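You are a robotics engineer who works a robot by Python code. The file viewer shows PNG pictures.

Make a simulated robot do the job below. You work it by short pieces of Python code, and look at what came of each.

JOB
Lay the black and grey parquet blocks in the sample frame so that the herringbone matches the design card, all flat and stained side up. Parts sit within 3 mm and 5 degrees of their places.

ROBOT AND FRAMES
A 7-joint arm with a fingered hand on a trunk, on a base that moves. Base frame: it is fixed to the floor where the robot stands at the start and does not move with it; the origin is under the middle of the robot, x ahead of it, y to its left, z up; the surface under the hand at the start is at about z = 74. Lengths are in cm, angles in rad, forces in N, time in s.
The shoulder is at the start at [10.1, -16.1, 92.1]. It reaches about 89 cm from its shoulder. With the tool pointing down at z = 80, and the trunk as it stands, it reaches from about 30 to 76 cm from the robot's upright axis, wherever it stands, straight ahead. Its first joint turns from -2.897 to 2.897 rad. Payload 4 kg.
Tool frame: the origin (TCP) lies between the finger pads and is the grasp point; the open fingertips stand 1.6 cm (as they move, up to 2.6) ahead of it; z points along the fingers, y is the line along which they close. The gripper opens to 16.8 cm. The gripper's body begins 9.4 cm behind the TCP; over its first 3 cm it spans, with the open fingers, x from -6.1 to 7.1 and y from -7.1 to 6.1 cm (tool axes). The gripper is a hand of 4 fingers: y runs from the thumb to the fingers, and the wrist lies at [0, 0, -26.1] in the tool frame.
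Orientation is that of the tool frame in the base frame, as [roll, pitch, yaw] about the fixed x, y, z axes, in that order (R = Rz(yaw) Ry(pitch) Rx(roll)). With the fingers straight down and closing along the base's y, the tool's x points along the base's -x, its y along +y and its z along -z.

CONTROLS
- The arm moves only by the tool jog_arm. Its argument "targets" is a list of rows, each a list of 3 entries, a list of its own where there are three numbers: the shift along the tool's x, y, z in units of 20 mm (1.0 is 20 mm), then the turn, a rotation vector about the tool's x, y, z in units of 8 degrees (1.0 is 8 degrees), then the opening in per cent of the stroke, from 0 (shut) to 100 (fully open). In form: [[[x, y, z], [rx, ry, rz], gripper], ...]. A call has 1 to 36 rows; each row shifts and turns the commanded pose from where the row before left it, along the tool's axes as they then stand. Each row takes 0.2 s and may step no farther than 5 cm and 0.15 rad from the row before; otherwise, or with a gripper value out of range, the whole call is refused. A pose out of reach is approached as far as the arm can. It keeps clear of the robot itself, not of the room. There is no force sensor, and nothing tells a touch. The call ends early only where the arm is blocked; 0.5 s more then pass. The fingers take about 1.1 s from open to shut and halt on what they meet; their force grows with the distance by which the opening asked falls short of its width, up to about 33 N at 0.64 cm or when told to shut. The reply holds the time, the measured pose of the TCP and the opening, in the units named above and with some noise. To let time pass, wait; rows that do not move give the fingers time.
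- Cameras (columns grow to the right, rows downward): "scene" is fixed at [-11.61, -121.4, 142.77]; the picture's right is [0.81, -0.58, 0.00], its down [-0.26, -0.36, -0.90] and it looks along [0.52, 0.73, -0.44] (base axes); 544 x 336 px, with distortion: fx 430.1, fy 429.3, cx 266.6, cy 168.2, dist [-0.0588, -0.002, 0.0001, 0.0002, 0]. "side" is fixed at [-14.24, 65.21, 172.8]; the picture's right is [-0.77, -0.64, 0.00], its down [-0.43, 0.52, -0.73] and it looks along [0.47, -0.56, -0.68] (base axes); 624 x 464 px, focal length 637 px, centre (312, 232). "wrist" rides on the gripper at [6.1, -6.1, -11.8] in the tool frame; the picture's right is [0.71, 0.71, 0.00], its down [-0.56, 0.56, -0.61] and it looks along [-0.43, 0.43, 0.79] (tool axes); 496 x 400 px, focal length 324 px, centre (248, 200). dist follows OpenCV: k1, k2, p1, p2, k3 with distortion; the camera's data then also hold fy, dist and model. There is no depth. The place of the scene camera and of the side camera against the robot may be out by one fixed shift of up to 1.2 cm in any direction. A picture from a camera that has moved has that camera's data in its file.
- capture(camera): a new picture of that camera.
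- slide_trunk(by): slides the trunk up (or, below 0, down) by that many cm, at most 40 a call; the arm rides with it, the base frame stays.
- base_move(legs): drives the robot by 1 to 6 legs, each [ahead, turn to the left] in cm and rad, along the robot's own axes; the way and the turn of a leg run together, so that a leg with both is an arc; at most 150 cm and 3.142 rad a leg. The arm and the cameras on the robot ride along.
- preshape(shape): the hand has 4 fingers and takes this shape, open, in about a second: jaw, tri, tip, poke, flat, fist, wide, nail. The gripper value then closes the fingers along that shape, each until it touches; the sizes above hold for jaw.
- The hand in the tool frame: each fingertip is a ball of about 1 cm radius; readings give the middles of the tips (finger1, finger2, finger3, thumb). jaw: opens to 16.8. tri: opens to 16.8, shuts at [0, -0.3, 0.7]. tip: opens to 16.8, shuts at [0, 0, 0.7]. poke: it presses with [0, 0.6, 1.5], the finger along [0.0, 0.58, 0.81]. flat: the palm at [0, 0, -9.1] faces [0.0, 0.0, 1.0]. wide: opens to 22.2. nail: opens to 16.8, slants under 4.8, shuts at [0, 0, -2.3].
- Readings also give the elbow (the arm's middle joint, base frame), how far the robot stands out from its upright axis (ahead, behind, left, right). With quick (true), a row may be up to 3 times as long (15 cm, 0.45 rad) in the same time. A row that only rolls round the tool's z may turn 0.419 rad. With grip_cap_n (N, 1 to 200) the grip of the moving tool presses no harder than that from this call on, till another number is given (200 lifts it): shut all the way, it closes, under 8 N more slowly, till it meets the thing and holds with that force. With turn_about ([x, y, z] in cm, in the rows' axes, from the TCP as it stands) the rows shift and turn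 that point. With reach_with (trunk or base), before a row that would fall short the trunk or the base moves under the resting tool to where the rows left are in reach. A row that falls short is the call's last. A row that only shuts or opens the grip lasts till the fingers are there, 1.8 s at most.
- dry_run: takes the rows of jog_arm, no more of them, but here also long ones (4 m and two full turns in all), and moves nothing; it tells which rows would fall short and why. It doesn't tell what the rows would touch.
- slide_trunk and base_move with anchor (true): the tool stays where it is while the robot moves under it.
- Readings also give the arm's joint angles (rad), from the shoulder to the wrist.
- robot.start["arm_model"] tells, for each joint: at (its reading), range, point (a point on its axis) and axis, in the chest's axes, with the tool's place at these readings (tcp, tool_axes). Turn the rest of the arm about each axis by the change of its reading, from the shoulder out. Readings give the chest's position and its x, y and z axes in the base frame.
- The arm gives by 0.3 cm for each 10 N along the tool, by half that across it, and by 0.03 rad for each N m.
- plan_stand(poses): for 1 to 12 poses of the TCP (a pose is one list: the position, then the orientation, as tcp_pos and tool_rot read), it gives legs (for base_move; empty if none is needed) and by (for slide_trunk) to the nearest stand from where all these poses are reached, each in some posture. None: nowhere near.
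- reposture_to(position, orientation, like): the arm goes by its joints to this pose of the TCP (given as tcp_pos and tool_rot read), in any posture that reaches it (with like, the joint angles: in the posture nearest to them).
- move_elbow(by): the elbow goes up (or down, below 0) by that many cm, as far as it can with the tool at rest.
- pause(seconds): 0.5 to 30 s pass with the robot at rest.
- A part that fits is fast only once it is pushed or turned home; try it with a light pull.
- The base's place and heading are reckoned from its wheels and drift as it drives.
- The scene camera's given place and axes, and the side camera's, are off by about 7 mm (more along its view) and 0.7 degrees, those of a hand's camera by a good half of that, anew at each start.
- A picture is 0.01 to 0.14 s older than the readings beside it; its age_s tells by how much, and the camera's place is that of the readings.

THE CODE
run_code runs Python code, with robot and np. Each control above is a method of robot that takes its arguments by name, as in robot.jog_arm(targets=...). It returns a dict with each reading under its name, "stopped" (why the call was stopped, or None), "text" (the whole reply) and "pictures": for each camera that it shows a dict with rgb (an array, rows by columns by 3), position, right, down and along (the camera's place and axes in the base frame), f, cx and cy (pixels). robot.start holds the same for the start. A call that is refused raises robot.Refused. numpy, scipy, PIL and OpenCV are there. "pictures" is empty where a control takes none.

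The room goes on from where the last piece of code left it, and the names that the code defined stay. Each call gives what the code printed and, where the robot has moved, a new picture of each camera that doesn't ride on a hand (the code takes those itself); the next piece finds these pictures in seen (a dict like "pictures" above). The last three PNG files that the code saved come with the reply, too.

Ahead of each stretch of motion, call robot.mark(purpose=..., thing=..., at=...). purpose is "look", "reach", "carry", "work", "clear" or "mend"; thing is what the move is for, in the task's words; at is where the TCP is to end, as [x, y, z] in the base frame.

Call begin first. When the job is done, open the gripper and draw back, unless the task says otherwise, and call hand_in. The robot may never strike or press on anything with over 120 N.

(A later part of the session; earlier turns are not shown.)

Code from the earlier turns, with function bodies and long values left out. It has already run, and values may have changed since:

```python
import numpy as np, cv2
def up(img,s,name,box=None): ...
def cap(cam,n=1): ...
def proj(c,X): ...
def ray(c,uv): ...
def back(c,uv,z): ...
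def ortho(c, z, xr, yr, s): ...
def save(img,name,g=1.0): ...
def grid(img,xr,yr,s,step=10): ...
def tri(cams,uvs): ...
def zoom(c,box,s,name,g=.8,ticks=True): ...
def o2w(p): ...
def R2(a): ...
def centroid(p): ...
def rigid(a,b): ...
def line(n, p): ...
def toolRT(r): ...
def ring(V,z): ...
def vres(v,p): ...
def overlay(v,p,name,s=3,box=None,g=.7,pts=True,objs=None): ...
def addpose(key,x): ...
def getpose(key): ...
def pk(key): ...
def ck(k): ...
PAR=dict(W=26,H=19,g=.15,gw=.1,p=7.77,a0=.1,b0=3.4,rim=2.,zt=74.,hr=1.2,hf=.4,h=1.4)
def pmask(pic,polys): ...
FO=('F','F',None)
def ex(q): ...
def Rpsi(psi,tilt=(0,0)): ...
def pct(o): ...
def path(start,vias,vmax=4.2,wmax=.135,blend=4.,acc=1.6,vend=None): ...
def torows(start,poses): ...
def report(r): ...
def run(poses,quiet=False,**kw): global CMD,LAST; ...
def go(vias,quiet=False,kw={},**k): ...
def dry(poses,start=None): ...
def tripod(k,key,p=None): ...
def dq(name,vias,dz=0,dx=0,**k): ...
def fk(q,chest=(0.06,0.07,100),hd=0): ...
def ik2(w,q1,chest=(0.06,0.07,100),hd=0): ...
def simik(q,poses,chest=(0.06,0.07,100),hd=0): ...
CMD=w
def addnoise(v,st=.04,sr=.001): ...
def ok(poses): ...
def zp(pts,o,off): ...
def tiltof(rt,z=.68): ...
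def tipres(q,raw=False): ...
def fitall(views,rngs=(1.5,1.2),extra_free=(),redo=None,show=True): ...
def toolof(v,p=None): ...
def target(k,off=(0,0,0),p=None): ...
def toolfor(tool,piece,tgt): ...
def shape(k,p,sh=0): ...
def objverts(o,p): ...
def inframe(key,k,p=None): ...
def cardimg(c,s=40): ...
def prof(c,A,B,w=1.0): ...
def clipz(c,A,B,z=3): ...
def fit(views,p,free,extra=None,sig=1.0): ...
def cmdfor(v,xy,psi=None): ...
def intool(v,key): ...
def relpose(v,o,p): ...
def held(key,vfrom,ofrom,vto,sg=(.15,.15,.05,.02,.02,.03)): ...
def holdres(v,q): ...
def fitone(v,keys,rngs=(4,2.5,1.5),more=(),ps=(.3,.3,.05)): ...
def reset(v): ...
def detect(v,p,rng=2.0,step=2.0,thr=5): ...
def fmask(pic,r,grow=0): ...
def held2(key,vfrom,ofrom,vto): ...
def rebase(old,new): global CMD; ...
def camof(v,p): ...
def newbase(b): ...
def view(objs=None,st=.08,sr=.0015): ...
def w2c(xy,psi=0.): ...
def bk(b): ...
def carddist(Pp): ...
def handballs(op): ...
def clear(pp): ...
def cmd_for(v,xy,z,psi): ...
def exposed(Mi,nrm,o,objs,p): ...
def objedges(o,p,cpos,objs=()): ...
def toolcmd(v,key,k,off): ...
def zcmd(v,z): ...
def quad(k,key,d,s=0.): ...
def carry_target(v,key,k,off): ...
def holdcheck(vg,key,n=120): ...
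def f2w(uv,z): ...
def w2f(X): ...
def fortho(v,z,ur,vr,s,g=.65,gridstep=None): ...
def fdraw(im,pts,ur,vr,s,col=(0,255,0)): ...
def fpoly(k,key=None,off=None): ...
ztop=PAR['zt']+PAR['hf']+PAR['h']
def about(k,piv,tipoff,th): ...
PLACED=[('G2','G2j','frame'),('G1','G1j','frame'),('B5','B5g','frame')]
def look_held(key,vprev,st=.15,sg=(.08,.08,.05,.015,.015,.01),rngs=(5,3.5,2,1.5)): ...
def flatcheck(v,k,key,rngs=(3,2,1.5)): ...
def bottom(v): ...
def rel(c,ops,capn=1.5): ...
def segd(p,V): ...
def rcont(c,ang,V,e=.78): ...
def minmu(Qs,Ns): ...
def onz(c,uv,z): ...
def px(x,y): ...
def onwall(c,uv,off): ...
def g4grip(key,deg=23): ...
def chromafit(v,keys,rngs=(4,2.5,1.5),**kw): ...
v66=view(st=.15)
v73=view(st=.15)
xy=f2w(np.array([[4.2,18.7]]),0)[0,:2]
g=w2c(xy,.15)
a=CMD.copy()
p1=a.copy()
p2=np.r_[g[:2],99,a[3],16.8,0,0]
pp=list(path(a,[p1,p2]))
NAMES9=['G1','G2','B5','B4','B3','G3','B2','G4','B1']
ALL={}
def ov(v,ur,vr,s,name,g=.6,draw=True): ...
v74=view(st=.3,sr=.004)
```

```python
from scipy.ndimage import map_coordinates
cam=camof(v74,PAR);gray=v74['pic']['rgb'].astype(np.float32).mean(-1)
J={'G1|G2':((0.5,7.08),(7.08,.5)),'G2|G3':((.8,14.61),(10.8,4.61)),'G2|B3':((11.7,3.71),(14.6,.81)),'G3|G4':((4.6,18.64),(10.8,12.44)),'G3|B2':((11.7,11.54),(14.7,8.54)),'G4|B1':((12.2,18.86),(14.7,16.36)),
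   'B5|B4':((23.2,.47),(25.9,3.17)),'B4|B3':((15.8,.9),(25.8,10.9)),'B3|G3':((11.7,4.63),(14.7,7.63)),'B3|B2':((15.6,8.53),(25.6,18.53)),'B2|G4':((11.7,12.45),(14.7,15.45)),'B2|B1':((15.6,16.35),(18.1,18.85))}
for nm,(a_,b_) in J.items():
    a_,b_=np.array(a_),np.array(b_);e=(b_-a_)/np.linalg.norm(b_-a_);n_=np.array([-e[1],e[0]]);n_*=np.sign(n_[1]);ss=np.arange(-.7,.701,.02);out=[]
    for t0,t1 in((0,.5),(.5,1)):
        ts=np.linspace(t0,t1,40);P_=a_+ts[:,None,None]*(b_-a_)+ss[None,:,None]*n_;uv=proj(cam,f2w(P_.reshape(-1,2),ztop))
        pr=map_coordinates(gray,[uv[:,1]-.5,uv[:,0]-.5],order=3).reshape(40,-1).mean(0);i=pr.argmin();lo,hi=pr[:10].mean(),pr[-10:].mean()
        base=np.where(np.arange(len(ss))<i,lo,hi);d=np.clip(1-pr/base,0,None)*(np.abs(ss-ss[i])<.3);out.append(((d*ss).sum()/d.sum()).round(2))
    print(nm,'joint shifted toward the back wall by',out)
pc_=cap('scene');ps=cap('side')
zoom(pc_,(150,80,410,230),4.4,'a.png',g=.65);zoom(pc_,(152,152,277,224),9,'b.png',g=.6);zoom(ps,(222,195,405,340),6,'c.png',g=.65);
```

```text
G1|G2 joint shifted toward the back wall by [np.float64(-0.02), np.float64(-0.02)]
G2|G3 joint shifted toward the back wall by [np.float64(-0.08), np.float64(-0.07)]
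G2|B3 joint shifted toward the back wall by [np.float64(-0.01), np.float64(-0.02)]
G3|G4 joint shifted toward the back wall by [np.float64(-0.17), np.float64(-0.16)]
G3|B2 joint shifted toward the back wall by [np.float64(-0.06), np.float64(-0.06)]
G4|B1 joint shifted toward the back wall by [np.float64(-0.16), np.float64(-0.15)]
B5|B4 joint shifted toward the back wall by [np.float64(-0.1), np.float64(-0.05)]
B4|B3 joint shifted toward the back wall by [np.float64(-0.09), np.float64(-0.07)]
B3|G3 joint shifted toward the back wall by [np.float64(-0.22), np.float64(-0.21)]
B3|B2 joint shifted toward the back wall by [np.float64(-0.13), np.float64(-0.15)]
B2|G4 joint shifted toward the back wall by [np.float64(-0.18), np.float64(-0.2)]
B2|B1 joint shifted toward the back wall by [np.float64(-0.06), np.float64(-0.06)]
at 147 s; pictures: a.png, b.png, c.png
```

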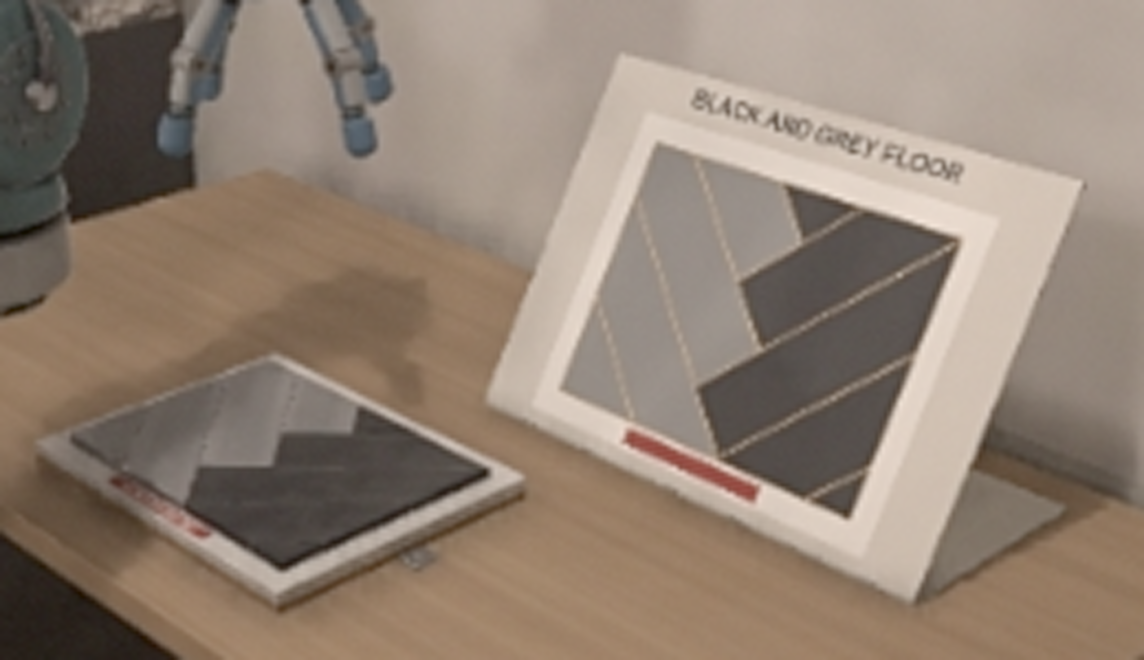

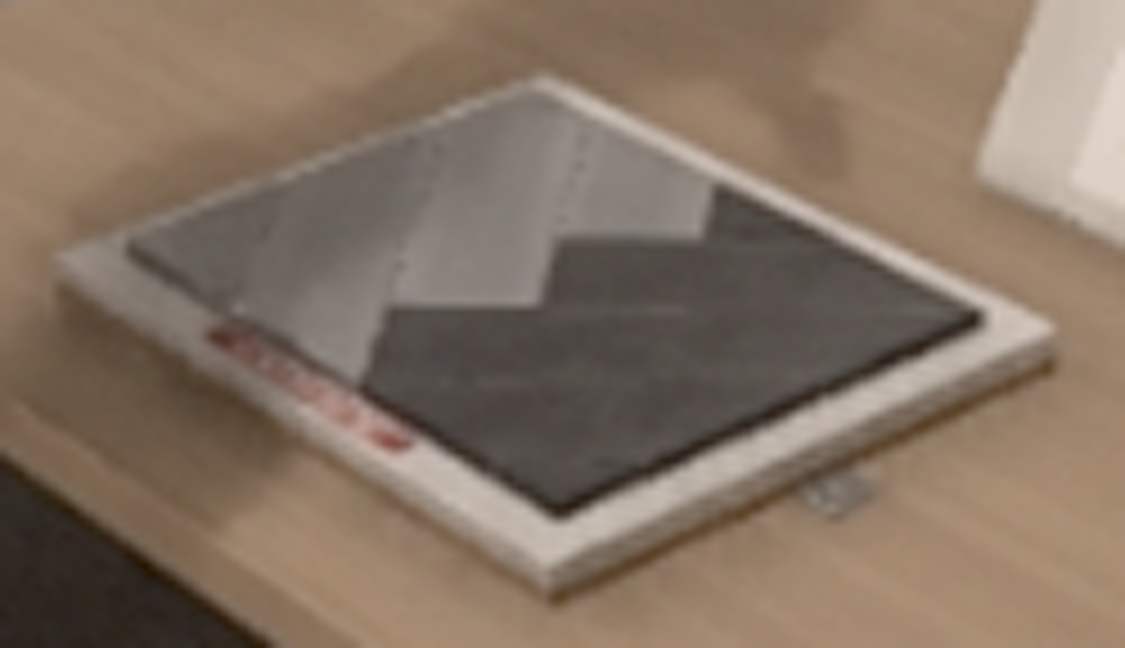

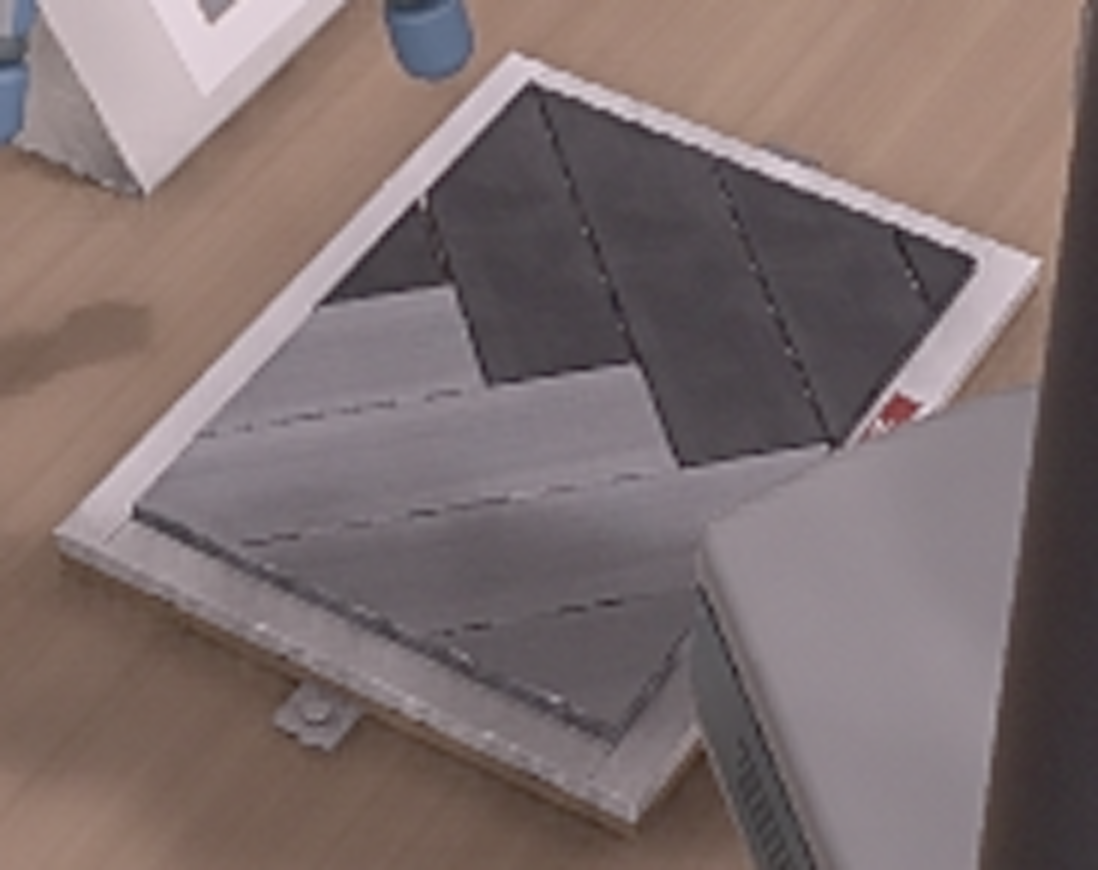

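Request:
hand_in()

```text
Handed in.
```

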